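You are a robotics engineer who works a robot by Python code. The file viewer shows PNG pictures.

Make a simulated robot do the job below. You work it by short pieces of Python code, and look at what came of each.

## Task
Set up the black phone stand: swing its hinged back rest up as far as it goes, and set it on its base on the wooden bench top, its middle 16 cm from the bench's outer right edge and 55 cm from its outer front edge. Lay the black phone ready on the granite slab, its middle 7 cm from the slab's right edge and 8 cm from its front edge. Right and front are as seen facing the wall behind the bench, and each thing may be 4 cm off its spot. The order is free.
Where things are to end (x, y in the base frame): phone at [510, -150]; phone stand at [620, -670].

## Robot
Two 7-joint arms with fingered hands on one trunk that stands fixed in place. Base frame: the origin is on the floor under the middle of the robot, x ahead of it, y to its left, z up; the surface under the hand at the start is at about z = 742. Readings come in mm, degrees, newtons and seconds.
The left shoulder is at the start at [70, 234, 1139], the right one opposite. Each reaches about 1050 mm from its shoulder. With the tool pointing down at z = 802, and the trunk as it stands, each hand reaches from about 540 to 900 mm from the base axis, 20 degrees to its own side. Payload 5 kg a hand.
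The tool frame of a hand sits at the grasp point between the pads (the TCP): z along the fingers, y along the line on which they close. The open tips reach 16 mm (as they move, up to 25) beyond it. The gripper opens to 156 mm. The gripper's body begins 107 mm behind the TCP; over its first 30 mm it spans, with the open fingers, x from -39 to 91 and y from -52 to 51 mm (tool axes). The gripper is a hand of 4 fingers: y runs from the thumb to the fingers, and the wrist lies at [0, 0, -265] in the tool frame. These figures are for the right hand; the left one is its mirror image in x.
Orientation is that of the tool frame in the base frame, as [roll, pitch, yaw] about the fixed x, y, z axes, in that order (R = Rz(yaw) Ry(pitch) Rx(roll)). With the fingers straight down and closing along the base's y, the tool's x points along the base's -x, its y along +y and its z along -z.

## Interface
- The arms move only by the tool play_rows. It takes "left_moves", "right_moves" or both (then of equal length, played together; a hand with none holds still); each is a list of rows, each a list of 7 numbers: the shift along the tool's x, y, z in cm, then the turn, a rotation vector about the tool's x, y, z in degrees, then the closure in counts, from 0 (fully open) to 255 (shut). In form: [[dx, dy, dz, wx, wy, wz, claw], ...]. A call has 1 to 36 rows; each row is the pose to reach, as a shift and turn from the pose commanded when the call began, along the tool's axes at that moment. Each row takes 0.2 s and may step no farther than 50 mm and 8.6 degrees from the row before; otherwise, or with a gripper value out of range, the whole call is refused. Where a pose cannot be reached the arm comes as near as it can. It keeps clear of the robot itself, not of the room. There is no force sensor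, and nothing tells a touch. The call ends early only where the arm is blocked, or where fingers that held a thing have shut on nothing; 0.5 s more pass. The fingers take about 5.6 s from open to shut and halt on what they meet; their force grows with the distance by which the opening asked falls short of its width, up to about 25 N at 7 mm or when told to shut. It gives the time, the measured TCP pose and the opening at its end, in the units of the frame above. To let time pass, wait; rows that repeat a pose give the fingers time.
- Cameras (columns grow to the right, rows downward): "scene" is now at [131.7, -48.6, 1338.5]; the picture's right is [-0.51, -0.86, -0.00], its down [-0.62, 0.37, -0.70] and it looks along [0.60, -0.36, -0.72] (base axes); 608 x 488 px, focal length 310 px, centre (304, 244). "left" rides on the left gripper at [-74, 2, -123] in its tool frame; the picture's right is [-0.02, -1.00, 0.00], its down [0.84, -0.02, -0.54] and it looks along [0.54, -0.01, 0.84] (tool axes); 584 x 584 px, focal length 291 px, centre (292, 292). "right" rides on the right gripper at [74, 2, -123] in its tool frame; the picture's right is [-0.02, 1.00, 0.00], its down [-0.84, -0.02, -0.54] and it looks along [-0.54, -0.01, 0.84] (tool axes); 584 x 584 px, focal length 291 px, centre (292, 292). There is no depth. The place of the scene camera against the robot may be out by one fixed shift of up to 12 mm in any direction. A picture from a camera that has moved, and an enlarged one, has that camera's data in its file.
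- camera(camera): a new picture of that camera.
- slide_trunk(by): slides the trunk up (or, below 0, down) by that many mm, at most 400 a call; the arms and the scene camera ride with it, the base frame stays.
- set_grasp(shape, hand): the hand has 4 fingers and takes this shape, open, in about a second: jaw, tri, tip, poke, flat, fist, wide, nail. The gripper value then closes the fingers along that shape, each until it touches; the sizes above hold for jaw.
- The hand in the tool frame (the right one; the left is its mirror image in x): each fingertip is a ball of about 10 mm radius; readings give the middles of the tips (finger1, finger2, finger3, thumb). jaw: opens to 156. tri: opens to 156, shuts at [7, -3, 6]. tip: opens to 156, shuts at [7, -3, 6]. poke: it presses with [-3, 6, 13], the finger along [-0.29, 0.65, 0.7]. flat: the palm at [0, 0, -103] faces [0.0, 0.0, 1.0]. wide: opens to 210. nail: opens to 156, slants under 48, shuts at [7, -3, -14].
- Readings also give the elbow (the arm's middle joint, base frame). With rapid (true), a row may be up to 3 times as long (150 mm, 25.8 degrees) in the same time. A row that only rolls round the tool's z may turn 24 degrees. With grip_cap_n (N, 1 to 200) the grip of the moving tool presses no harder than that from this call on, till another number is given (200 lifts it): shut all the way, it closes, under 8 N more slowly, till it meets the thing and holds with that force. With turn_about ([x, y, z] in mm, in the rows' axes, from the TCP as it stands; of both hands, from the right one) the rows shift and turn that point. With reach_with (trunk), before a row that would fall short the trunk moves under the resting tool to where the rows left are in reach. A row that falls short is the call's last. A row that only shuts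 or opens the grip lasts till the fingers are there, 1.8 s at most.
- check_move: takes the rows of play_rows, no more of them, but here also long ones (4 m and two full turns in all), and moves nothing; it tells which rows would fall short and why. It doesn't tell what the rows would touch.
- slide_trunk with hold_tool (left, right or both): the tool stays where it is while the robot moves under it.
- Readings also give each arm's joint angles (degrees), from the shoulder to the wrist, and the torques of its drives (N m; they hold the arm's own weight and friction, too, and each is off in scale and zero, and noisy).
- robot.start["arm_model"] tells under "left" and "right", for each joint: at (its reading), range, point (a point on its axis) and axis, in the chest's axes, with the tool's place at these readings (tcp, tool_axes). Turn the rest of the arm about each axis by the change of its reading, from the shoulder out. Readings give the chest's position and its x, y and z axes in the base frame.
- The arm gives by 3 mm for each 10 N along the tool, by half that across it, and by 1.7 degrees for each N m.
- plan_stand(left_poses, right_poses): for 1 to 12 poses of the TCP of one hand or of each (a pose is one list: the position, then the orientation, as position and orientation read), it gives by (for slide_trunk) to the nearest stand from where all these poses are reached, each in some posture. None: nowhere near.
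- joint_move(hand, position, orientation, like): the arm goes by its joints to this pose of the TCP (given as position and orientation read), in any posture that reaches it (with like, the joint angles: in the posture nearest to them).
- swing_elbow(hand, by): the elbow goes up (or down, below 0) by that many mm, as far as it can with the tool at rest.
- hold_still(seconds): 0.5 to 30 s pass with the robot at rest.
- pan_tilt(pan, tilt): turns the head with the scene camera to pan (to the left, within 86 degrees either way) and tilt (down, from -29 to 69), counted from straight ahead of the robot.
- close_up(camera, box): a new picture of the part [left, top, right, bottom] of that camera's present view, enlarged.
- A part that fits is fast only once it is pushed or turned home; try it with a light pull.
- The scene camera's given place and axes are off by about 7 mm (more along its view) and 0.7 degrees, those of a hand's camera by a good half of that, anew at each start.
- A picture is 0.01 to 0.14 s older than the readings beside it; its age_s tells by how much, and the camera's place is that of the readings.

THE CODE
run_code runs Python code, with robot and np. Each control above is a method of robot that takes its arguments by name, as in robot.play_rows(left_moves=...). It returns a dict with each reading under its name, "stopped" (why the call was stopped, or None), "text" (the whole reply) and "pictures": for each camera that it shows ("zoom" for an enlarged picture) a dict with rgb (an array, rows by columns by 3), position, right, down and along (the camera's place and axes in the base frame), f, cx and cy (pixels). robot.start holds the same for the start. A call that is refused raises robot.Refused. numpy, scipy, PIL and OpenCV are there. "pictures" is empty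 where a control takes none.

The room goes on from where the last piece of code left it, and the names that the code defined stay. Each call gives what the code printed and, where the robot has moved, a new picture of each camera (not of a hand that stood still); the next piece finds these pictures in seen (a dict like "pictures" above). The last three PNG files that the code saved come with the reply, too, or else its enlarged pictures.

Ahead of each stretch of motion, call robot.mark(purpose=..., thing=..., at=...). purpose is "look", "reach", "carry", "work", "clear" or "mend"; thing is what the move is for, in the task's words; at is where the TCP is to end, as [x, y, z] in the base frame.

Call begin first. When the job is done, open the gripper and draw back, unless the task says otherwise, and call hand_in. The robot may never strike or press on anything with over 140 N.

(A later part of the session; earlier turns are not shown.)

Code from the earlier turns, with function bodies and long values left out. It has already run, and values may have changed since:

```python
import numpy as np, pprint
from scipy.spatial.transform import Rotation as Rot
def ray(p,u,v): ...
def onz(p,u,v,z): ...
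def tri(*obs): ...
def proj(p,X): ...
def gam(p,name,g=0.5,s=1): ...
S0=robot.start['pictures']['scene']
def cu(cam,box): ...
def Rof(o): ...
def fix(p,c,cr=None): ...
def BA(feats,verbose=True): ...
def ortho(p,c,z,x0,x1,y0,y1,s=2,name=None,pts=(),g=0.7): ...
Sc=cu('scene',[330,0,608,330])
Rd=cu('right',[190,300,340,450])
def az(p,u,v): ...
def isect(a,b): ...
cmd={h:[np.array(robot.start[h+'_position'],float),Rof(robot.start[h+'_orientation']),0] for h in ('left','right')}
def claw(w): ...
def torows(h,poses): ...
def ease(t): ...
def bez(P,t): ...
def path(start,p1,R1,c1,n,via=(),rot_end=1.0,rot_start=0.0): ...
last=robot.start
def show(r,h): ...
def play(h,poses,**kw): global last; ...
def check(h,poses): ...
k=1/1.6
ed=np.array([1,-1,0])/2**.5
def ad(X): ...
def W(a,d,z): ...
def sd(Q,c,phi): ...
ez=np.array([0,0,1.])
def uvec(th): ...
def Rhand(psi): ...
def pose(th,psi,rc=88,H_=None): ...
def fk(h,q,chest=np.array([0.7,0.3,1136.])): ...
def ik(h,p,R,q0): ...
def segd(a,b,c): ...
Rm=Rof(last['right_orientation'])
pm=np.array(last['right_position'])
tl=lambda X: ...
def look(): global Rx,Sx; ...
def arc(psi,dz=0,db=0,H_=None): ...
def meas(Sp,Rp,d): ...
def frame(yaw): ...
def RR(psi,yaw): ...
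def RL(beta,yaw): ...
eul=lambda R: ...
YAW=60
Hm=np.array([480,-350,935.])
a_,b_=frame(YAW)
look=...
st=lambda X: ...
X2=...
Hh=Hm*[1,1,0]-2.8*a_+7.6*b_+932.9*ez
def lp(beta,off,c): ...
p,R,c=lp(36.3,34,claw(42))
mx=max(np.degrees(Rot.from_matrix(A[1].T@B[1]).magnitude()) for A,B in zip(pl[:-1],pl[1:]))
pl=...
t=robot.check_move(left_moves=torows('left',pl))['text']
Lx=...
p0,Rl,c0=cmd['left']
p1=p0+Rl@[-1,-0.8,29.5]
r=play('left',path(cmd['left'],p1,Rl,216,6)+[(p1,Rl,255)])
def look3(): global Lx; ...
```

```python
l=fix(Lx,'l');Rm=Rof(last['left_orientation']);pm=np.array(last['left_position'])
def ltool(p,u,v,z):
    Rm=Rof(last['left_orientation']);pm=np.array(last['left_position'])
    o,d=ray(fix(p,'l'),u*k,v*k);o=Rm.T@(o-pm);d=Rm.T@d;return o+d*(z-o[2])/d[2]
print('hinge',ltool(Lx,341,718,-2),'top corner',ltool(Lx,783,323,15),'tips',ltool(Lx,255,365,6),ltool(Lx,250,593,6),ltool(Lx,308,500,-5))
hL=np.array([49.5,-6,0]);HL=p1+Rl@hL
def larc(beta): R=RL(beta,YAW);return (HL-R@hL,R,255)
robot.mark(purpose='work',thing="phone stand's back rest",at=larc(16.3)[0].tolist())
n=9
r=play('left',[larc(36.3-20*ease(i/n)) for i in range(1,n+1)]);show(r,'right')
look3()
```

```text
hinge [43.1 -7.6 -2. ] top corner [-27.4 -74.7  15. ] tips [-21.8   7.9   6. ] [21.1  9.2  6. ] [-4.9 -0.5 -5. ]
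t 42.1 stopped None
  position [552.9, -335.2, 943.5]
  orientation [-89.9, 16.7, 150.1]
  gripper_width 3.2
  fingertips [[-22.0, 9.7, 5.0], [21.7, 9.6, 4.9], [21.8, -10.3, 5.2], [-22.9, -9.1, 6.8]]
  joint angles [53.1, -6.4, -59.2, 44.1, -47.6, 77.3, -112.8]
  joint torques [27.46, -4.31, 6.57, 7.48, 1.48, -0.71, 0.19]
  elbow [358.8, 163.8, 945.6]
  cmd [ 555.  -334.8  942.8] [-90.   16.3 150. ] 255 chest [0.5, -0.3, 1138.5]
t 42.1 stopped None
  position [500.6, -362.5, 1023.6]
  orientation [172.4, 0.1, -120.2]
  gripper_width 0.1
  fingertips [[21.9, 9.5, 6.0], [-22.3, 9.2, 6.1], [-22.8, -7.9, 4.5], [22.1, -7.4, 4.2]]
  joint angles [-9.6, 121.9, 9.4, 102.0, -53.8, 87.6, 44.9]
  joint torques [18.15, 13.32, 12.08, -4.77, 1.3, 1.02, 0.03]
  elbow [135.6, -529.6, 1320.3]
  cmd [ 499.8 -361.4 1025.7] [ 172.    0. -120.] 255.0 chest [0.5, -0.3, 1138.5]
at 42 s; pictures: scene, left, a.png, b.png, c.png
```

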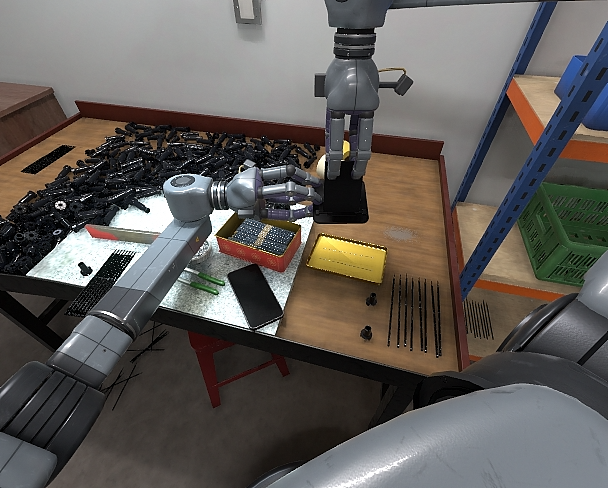

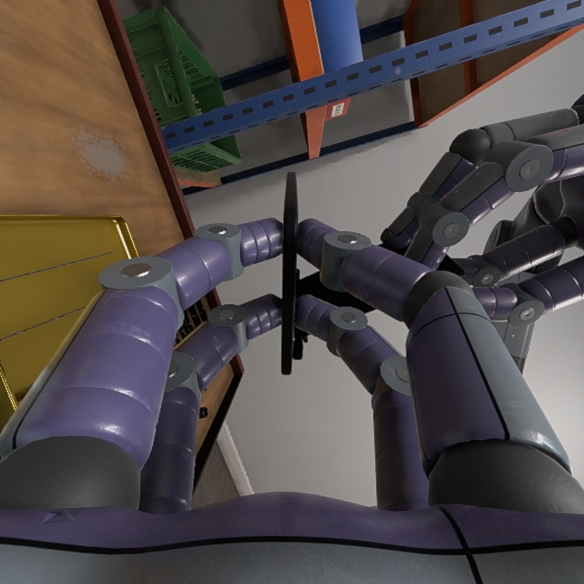

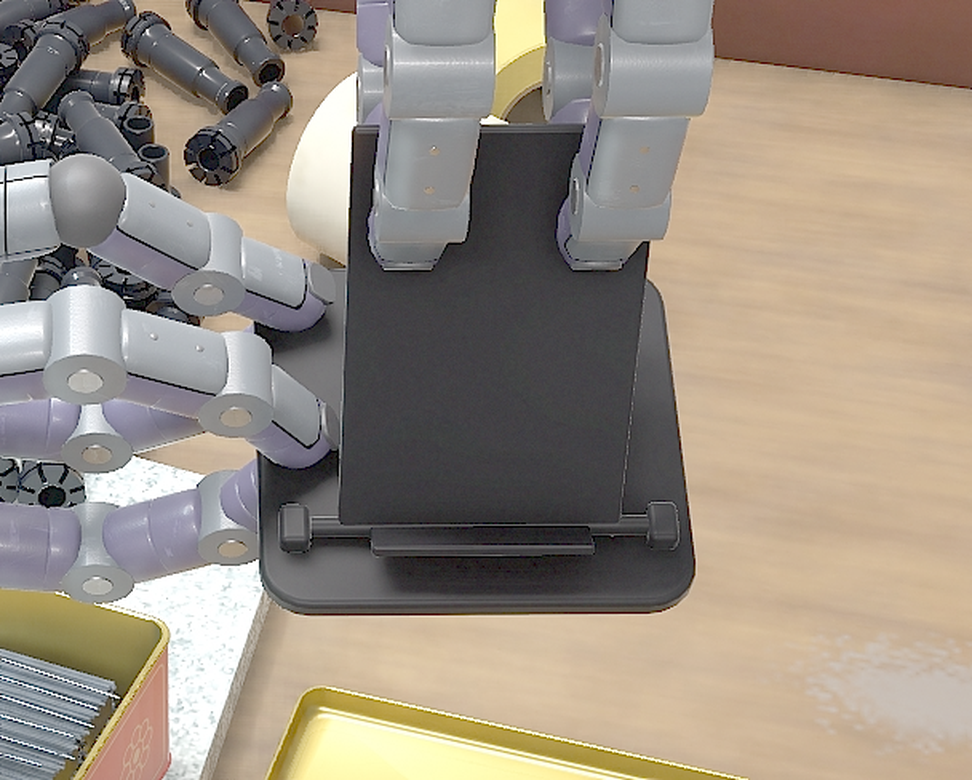

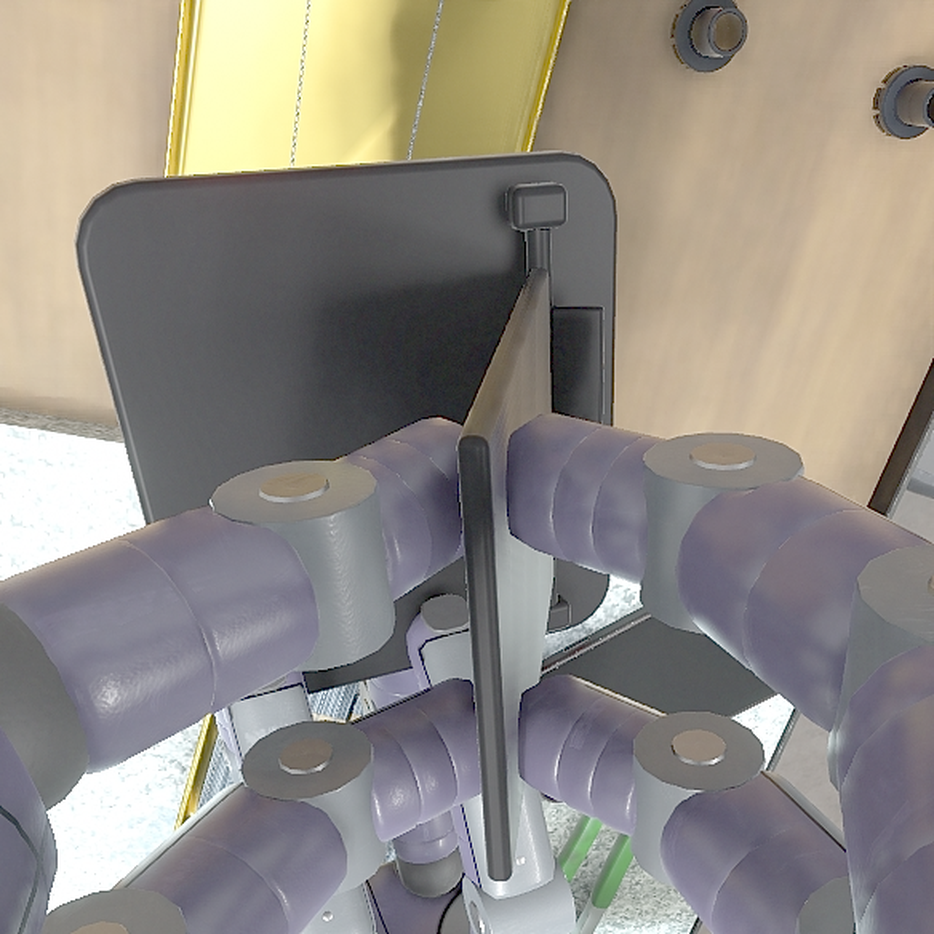

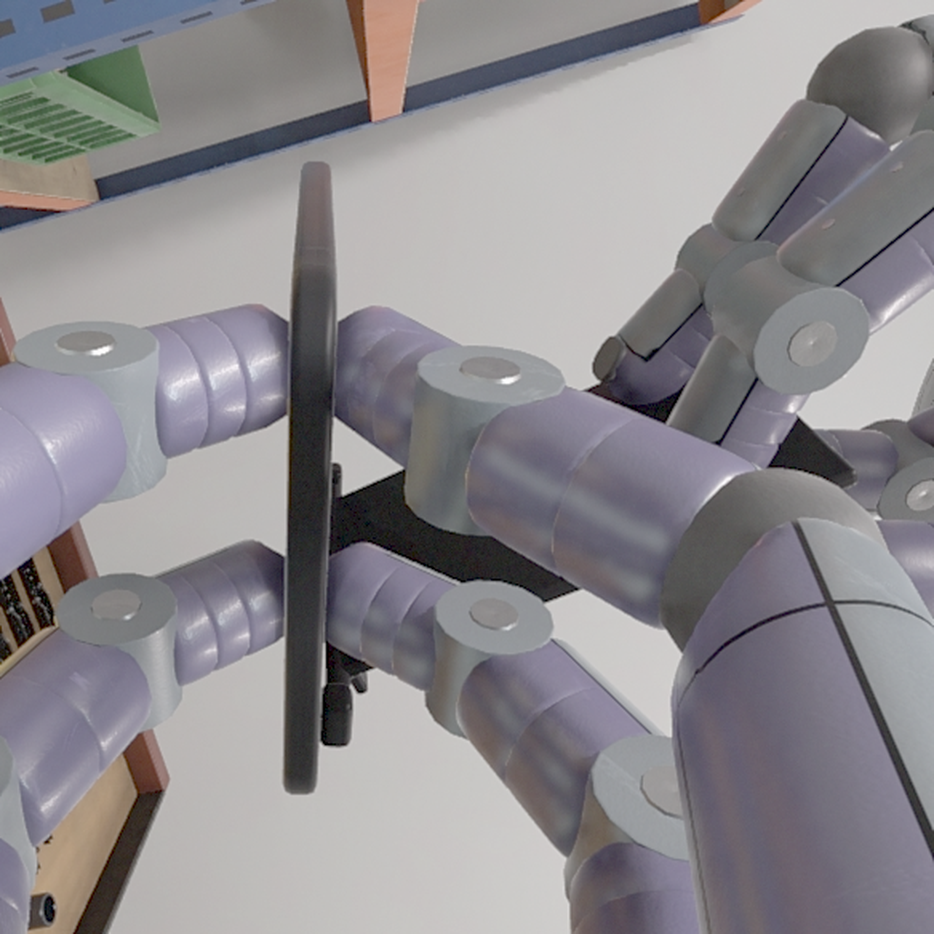

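```python
hL=np.array([47,-6.5,0]);HL=cmd['left'][0]+cmd['left'][1]@hL+[0,0,0.5]
beta=16.3
robot.mark(purpose='work',thing="phone stand's back rest",at=larc(0)[0].tolist())
while beta>-16:
    poses=[larc(beta-3),larc(beta-6)];beta-=6
    r=robot.play_rows(left_moves=torows('left',poses));cmd['left']=list(poses[-1]);last=r
    print(beta,r['stopped'],r['left_orientation'],r['left_joint torques'][4:],r['left_gripper_width'],r['right_position'],r['right_orientation'],r['right_joint torques'][4:])
    if r['stopped'] or abs(r['left_joint torques'][6])>0.38: break
look3()
```

```text
10.3 None [-89.8, 10.7, 149.8] [1.49, -0.59, 0.12] 3.2 [500.6, -362.3, 1023.8] [172.3, 0.1, -120.2] [1.26, 0.98, -0.06]
4.300000000000001 None [-90.1, 5.0, 149.9] [1.51, -0.53, 0.16] 3.1 [500.6, -362.5, 1023.8] [172.3, 0.1, -120.2] [1.26, 0.94, -0.06]
-1.6999999999999993 None [-90.1, -1.2, 149.9] [1.56, -0.68, 0.24] 3.1 [500.6, -362.5, 1023.9] [172.3, 0.1, -120.2] [1.23, 0.92, 0.05]
-7.699999999999999 None [-89.7, -6.7, 149.7] [1.12, -1.48, 0.48] 3.5 [500.8, -362.9, 1023.9] [172.1, 0.2, -120.0] [1.72, 1.42, -0.11]
at 45 s; pictures: scene, left, a.png, b.png, c.png
```

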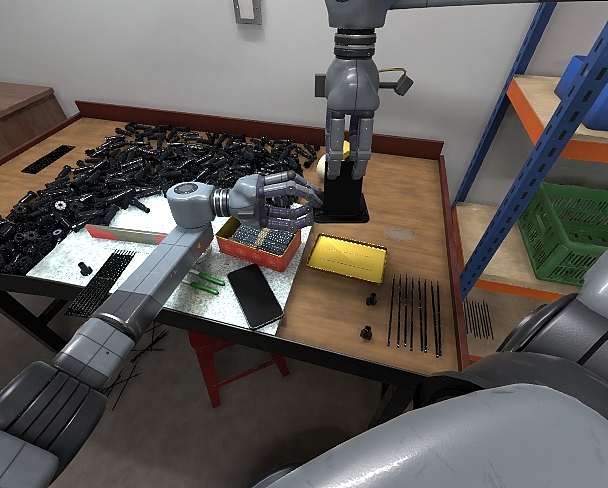

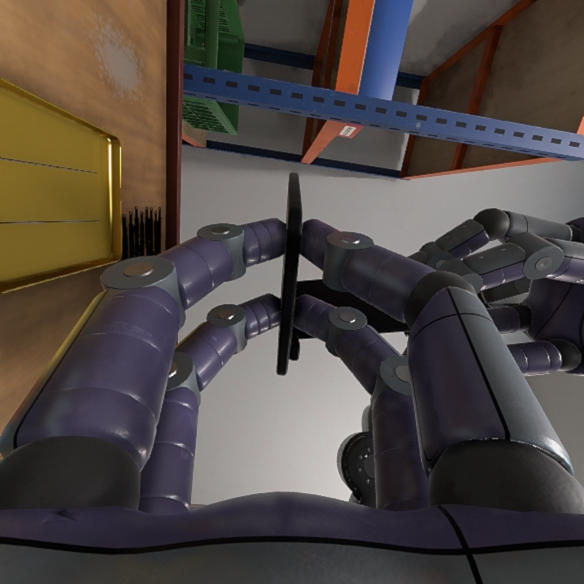

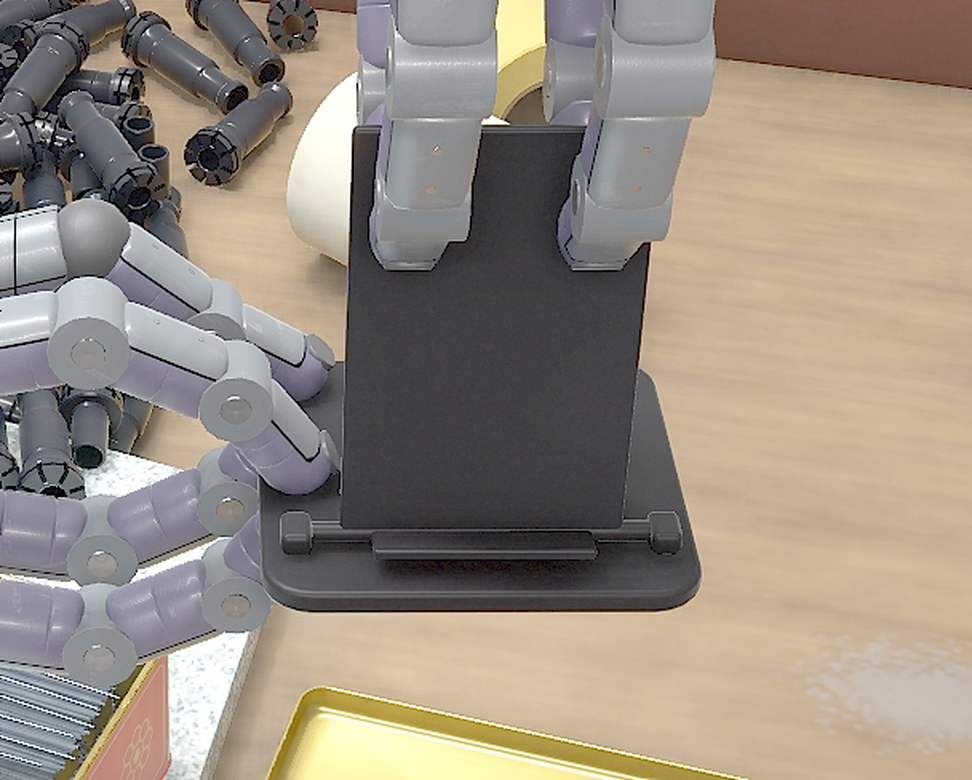

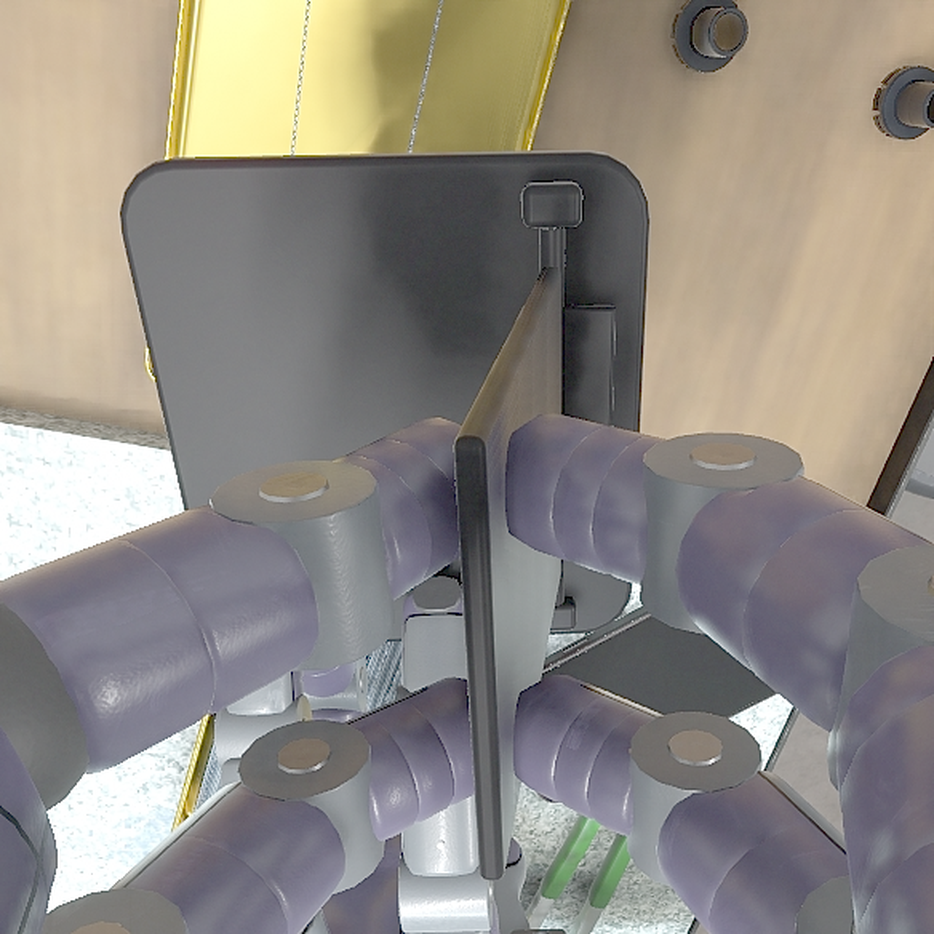

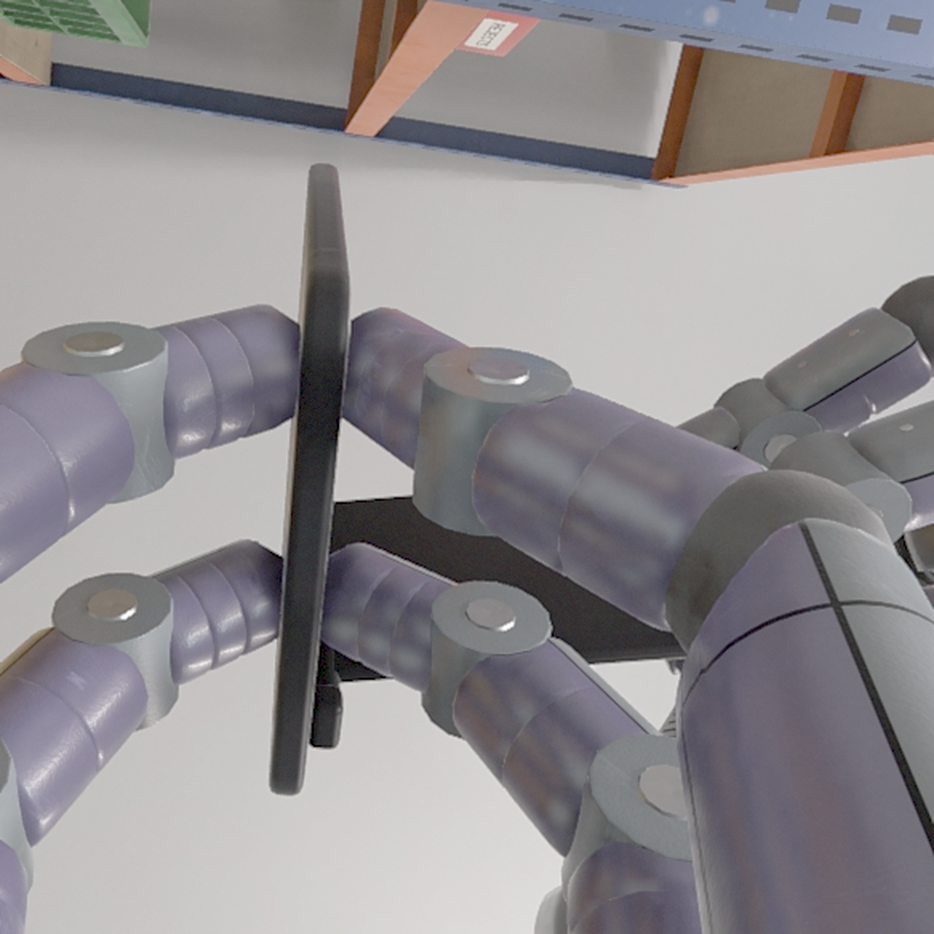

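```python
def meas(Sp,Rp,d):
    s=fix(Sp,'s');r_=fix(Rp,'r');X={}
    for n,(a,b) in d.items():
        x,e=tri((s,a[0]*k,a[1]*k),(r_,b[0]*k,b[1]*k));X[n]=st(x);print(n,X[n],e)
    an=lambda v:np.degrees(np.arctan2(v[2],v[1]))
    a=an(X['tb' if 'tb' in X else 'ta']-X['ba']);b=an(X['rc']-X['fc']);print('plate',a,'base',b,'rel',a-b);return X
X3=meas(Sx,Rx,dict(ha=((666,526),(552,204)),rc=((649,377),(141,178)),fc=((690,588),(632,171)),tb=((356,131),(500,874)),ba=((623,525),(555,270))))
Sstop,Rstop=Sx,Rx
```

```text
ha [-50.4   6.2 933.1] [0.4, 0.4]
rc [-58.5  86.7 919.8] [1.7, 1.7]
fc [-54.8 -11.3 927.3] [0.2, 0.2]
tb [  32.8   31.4 1034.1] [0.1, 0.1]
ba [-38.6   5.8 934.1] [0.9, 0.9]
plate 75.62990638201934 base -4.365292656193272 rel 79.99519903821262
at 45 s; pictures: none, as the robot has not moved
```

```python
pa,Ra_,_=larc(-5.0)
pend=pa+150*a_+np.array([-40,40,25.])
poses=[(*larc(-6.2)[:2],244),(pa,Ra_,234),(pa,Ra_,224),(pa+1*a_,Ra_,214)]
poses+=path((pa+1*a_,Ra_,214),pend,Ra_,120,11,via=[pa+90*a_])
t=robot.check_move(left_moves=torows('left',poses))['text'];print(t)
if 'every row' in t:
    robot.mark(purpose='clear',thing="phone stand's base",at=pend.tolist())
    r=play('left',poses);show(r,'right')
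    look();Lx=cu('left',[230,120,420,310]);gam(Lx,'c.png',0.45,1.6)
```

```text
every row is in reach
left fingertips at the last pose, as now bent (base frame): [[604.0, -178.0, 941.0], [565.0, -157.0, 943.0], [567.0, -157.0, 962.0], [605.0, -180.0, 960.0]]
t 49.3 stopped None
  position [587.8, -163.7, 951.0]
  orientation [-90.3, -4.9, 150.1]
  gripper_width 81.8
  fingertips [[-22.2, 51.0, 6.3], [22.0, 49.9, 6.5], [22.2, -51.2, 6.8], [-21.8, -50.5, 6.5]]
  joint angles [51.1, 12.4, -55.6, 56.6, -43.9, 86.1, -88.8]
  joint torques [28.0, -1.31, 7.36, 7.7, 1.58, 0.17, -0.12]
  elbow [352.8, 281.7, 935.0]
  cmd [ 589.4 -164.5  950.8] [-90.  -5. 150.] 120.0 chest [0.5, -0.1, 1138.5]
t 49.3 stopped None
  position [499.0, -360.7, 1025.1]
  orientation [172.2, 0.1, -119.8]
  gripper_width 0.0
  fingertips [[21.9, 9.5, 6.0], [-22.2, 8.4, 5.6], [-22.1, -7.2, 6.8], [22.1, -7.4, 4.2]]
  joint angles [-9.5, 121.8, 9.4, 102.0, -53.9, 87.8, 44.6]
  joint torques [17.74, 14.15, 12.03, -5.26, 1.02, 0.27, 0.05]
  elbow [134.2, -529.8, 1319.7]
  cmd [ 499.8 -361.4 1025.7] [ 172.    0. -120.] 255.0 chest [0.5, -0.1, 1138.5]
at 49 s; pictures: scene, left, a.png, b.png, c.png
```

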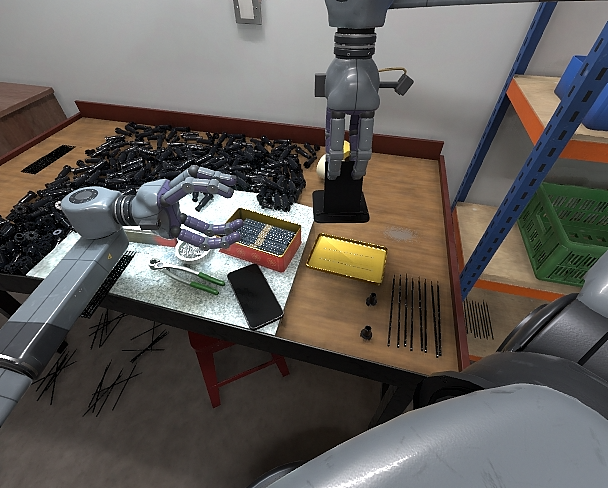

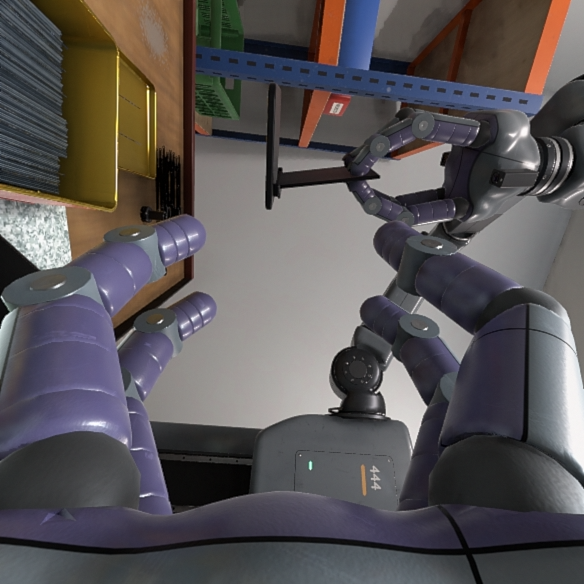

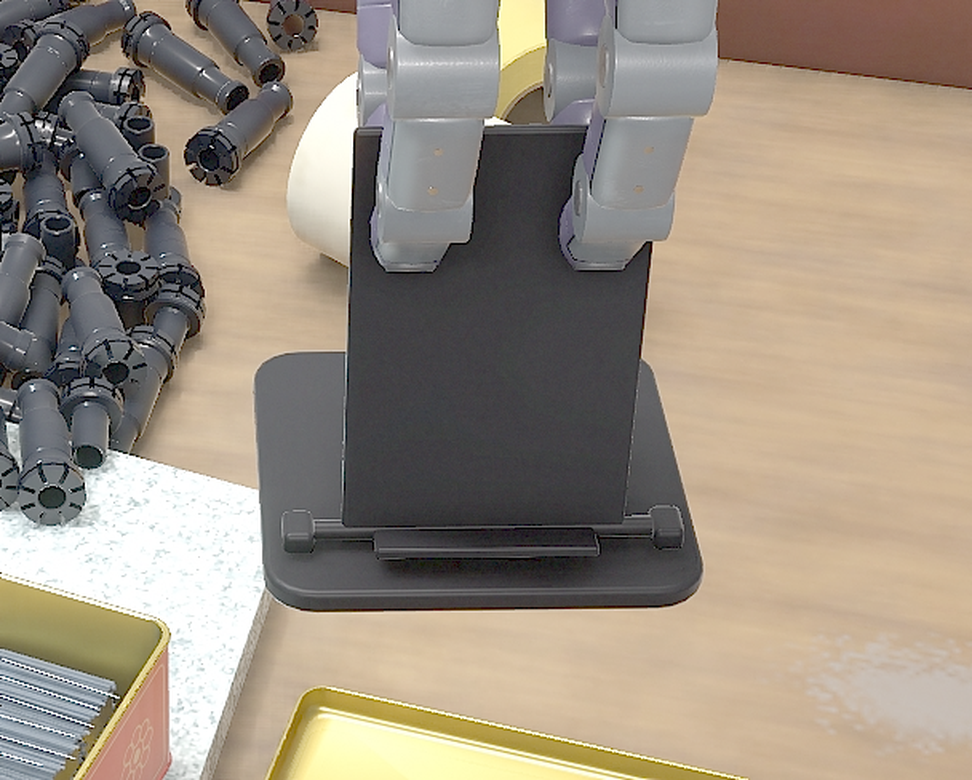

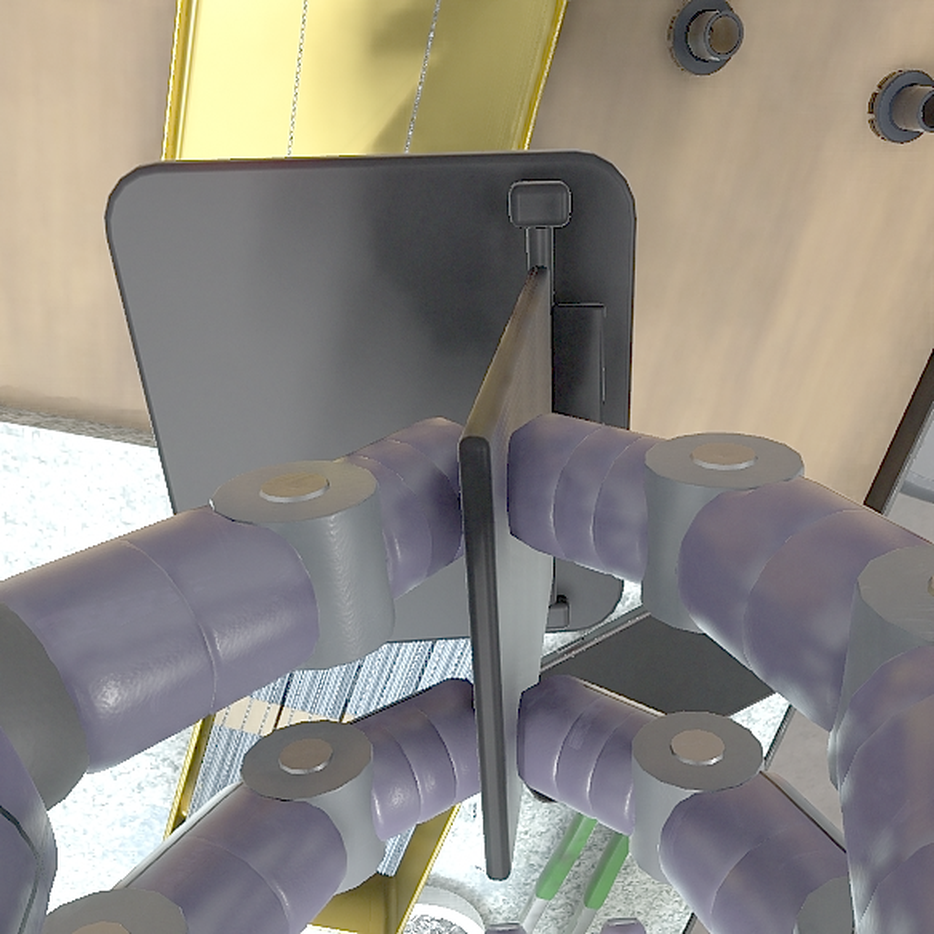

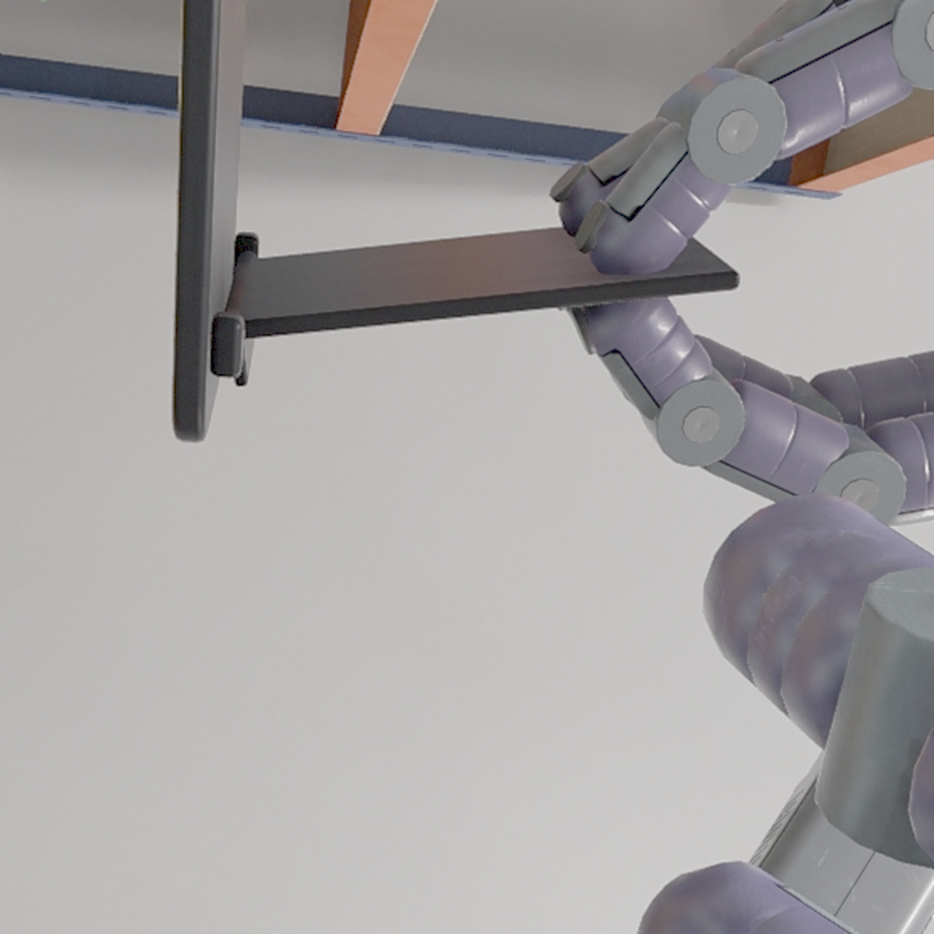

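```python
X4=meas(Sx,Rx,dict(ha=((669,521),(539,204)),rc=((652,368),(125,180)),fc=((693,583),(619,170)),tb=((357,131),(507,875)),ba=((625,522),(543,270))))
def ona(p,u,v,aa):
    o,d=ray(p,u,v);X=o+d*(aa-(o-Hm)@a_)/(d@a_);return st(X)
l=fix(Lx,'l')
A=[ona(l,250*k,327*k,32),ona(l,735*k,280*k,32),ona(l,175*k,410*k,52),ona(l,183*k,5*k,52)]
an=lambda v:np.degrees(np.arctan2(v[2],v[1]))
print(A,an(A[1]-A[0]),an(A[3]-A[2]))
Rm=Rof(last['right_orientation']);pm=np.array(last['right_position'])
hx=X4['ha']+[47.4,0,-2.5];hl=Rm.T@(Hm*[1,1,0]+hx[0]*a_+hx[1]*b_+hx[2]*ez-pm);print('hinge in tool',hl)
# paper roll near end
print('roll hub',tri((fix(Sc,'s'),232.5,265),(fix(Rd,'r'),214,263)))
```

```text
ha [-50.    5.8 935.4] [1.1, 1.1]
rc [-57.7  86.3 923.8] [2.7, 2.7]
fc [-54.6 -11.6 929.5] [0.8, 0.8]
tb [  33.4   27.2 1037.1] [0.6, 0.6]
ba [-38.    5.2 936. ] [1.6, 1.6]
plate 77.73152680538482 base -3.347104750950383 rel 81.0786315563352
[array([ 32. ,   4.1, 942.2]), array([  32. ,   24.7, 1039.5]), array([ 52. ,  -8.9, 929. ]), array([ 52. ,  61. , 925.7])] 78.05298130944666 -2.6775167866366707
hinge in tool [ 2.9  3.4 93.5]
roll hub (array([ 729.8, -597.7,  780.1]), [0.1, 0.1])
at 49 s; pictures: none, as the robot has not moved
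```

```python
Rf=RR(85.1,45);Hf=np.array([625,-675,749.5])-33.5*ed
pf=Hf-Rf@hl;print(pf)
pr=path(cmd['right'],pf+[0,0,14],Rf,255,17,via=[[530,-560,1040],pf+[-10,-10,150]],rot_end=0.8)
q=np.array(last['right_joint angles']);out=[]
for p,R,c in pr:
    q,e=ik('right',p,R,q);pts=fk('right',q)[2];cen=p+R@(hl+[0,-33.5,10])
    out.append((segd(pts[4],pts[5],[367,-784]),np.linalg.norm(cen[:2]-[689,-547]),cen[2]))
out=np.array(out);print(out.T,q)
t=robot.check_move(right_moves=torows('right',pr+[(pf-[0,0,3],Rf,255),(pf+[0,0,60],Rf,255)]))['text'];print(t)
if 'every row' in t and out[:,0].min()>100 and out[:,1].min()>115:
    robot.mark(purpose='carry',thing='phone stand',at=pf.tolist())
    r=play('right',pr)
    uv=proj(fix(S0,'s'),Hf+[20,-20,40]);BOX=[int(uv[0])-48,int(uv[1])-42,int(uv[0])+48,int(uv[1])+36]
    look()
```

```text
[ 611.4 -657.3  842.3]
[[279.  274.6 268.  259.6 248.8 235.3 219.8 203.6 188.6 176.4 168.4 164.6
  163.8 164.6 165.7 166.6 167. ]
 [246.  236.4 221.9 203.5 183.1 162.5 144.3 131.4 126.1 128.1 134.1 140.2
  143.7 144.6 144.  143.2 142.8]
 [919.3 920.1 921.  921.6 921.4 919.7 915.7 908.5 897.1 880.6 858.9 833.6
  807.8 784.6 766.5 754.8 750.7]] [-52.3 122.2  12.7  51.7 -44.1  76.4  17.5]
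every row is in reach
right fingertips at the last pose, as now bent (base frame): [[589.0, -666.0, 897.0], [621.0, -636.0, 897.0], [632.0, -647.0, 896.0], [601.0, -678.0, 897.0]]
t 53.3 stopped None
  position [612.2, -657.5, 855.7]
  orientation [175.1, 0.1, -135.0]
  gripper_width 0.0
  fingertips [[21.9, 9.5, 6.0], [-22.2, 8.4, 5.6], [-22.1, -7.2, 6.8], [22.1, -7.4, 4.2]]
  joint angles [-52.7, 122.5, 12.4, 51.4, -43.4, 76.2, 17.2]
  joint torques [24.82, 12.6, 8.23, -7.31, 0.81, 0.1, 0.03]
  elbow [245.4, -525.4, 1232.2]
  cmd [ 611.4 -657.3  856.3] [ 175.1    0.  -135. ] 255.0 chest [0.8, -0.5, 1137.7]
at 53 s; pictures: scene, right, a.png, b.png
```

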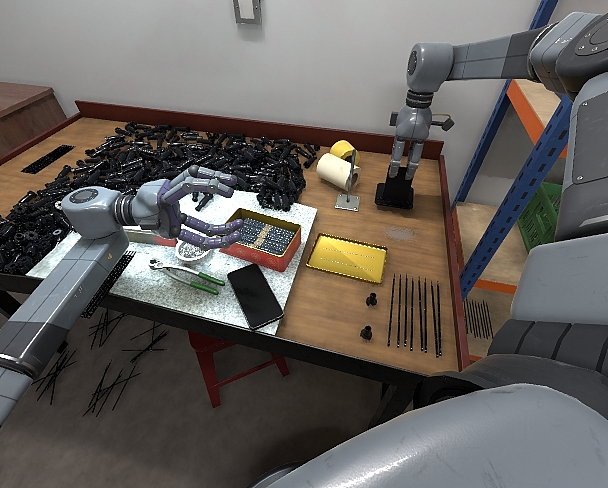

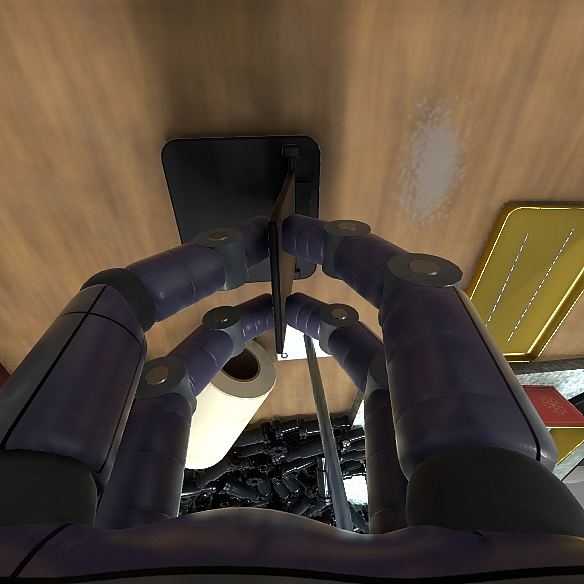

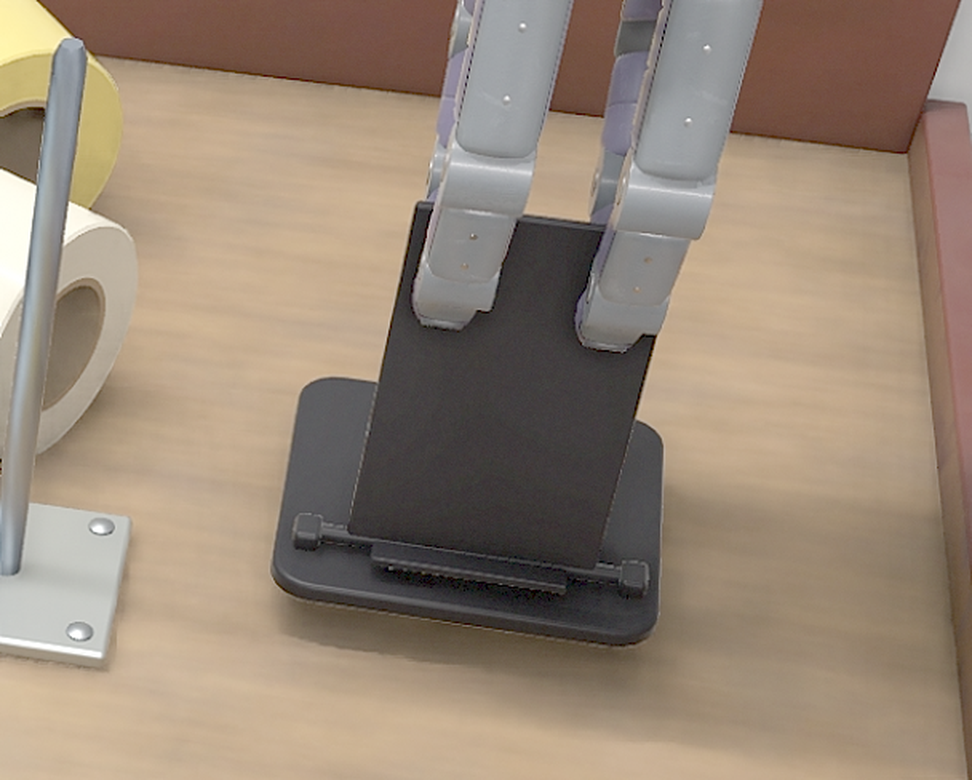

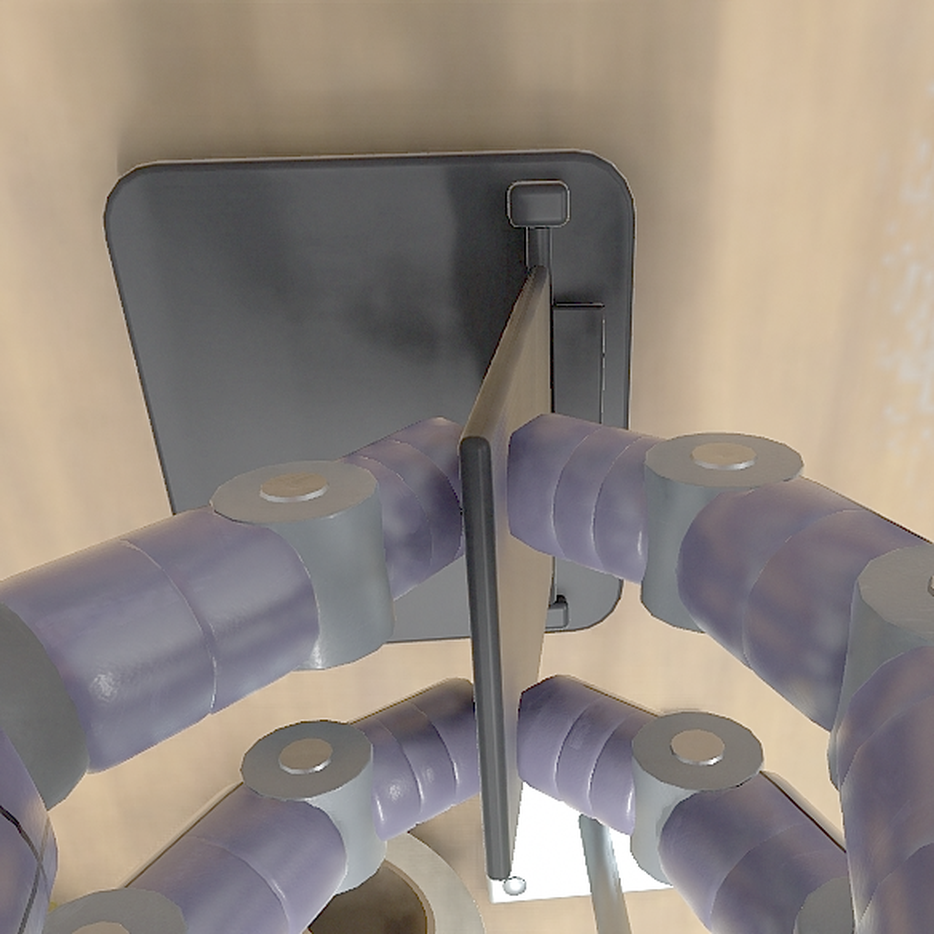

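```python
robot.mark(purpose='carry',thing='phone stand',at=pf.tolist())
r=play('right',path(cmd['right'],pf+[0,0,-0.3],Rf,255,5))
look()
```

```text
t 54.4 stopped None
  position [611.8, -658.4, 842.1]
  orientation [175.1, 0.1, -135.0]
  gripper_width 0.0
  fingertips [[21.9, 9.5, 6.0], [-22.2, 8.4, 5.6], [-22.1, -7.2, 6.8], [22.1, -7.4, 4.2]]
  joint angles [-54.3, 122.5, 12.6, 51.4, -42.8, 74.9, 17.0]
  joint torques [23.73, 12.15, 8.45, -6.53, 0.92, 0.12, -0.08]
  elbow [248.2, -528.0, 1225.8]
  cmd [ 611.4 -657.3  842. ] [ 175.1    0.  -135. ] 255.0 chest [0.9, -0.6, 1137.7]
at 54 s; pictures: scene, right, a.png, b.png
```

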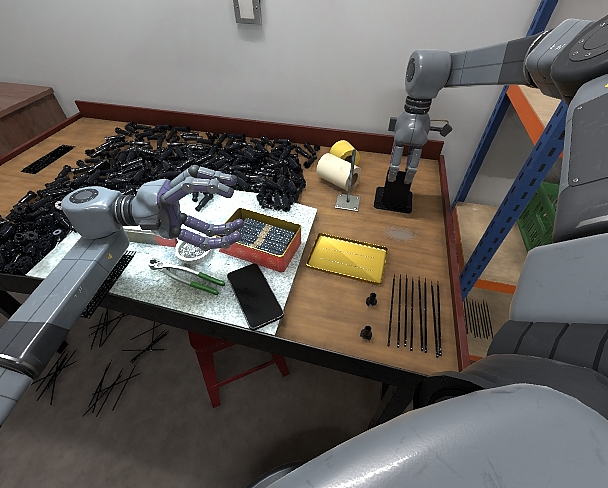

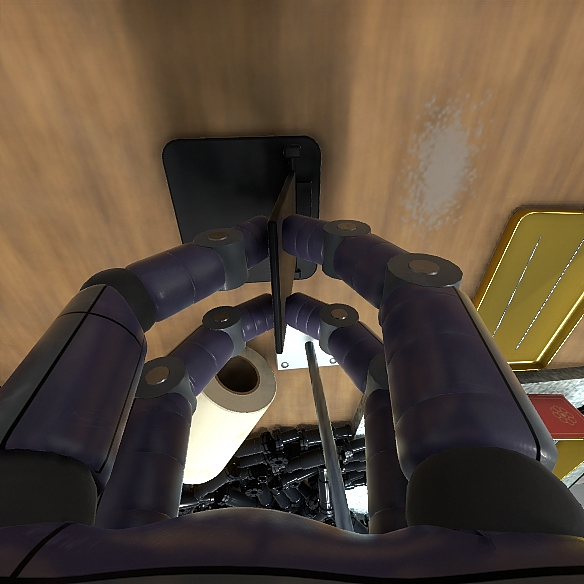

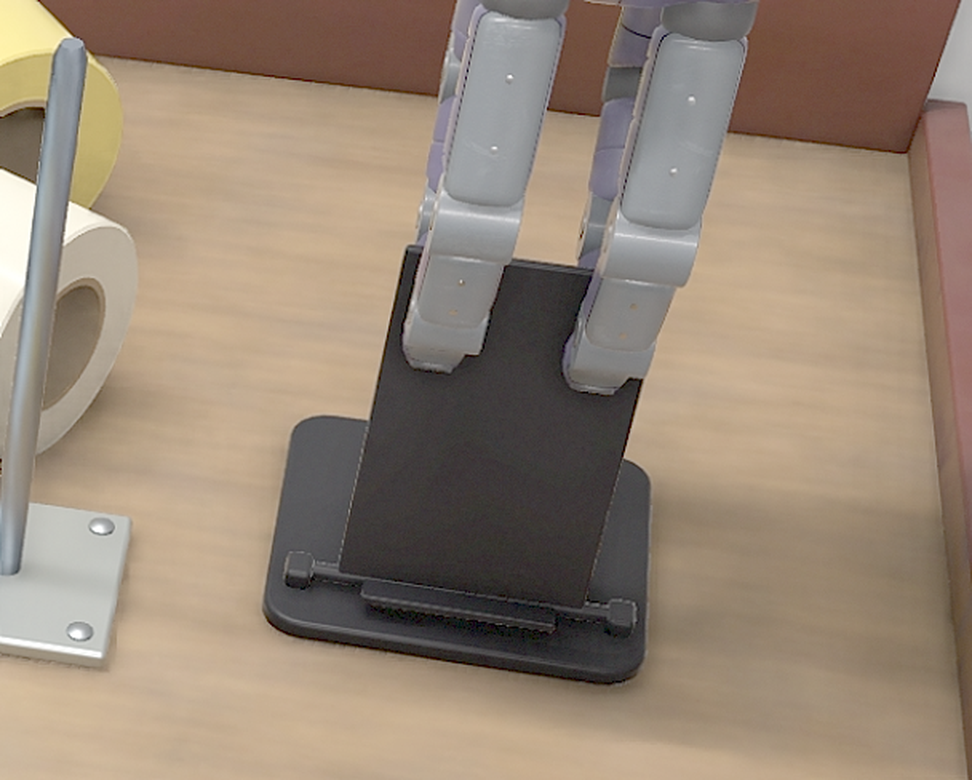

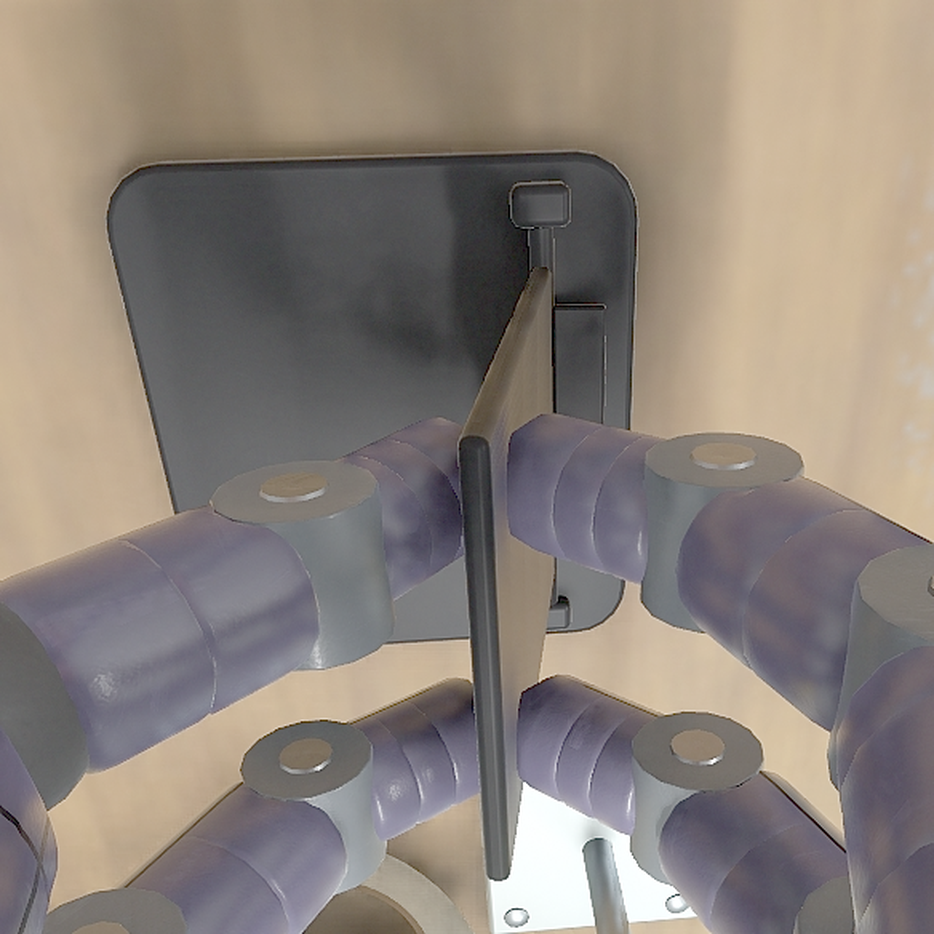

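```python
p0=cmd['right'][0];pend=np.array([545,-600,990.])
poses=[(p0,Rf,c) for c in (246,237,228)]+[(p0+[0,0,1],Rf,218)]
poses+=path((p0+[0,0,1],Rf,218),pend,Rf,100,13,via=[p0+[5,-5,130]])
t=robot.check_move(right_moves=torows('right',poses))['text'];print(t)
if 'every row' in t:
    robot.mark(purpose='clear',thing='phone stand',at=pend.tolist())
    r=play('right',poses)
    Sx=cu('scene',BOX);gam(Sx,'a.png',0.45,1.6)
    Rx=cu('right',[120,80,320,280]);gam(Rx,'b.png',0.45,1.6)
    Sp=cu('scene',[130,195,320,345]);gam(Sp,'c.png',0.7,1.6)
```

```text
every row is in reach
right fingertips at the last pose, as now bent (base frame): [[523.0, -609.0, 985.0], [554.0, -578.0, 985.0], [566.0, -590.0, 983.0], [535.0, -621.0, 984.0]]
t 59.1 stopped None
  position [544.7, -600.0, 988.5]
  orientation [175.2, 0.1, -135.0]
  gripper_width 94.6
  fingertips [[21.8, 56.4, 6.7], [-21.4, 57.0, 7.0], [-22.3, -58.0, 7.0], [22.4, -57.2, 5.8]]
  joint angles [-15.1, 115.8, 1.8, 73.4, -59.4, 88.3, 30.6]
  joint torques [17.65, 20.34, 11.61, -4.44, 0.86, 0.24, 0.05]
  elbow [139.5, -549.8, 1276.7]
  cmd [ 545. -600.  990.] [ 175.1    0.  -135. ] 100.0 chest [0.6, -0.4, 1138.0]
at 59 s; pictures: scene, right, a.png, b.png, c.png
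```

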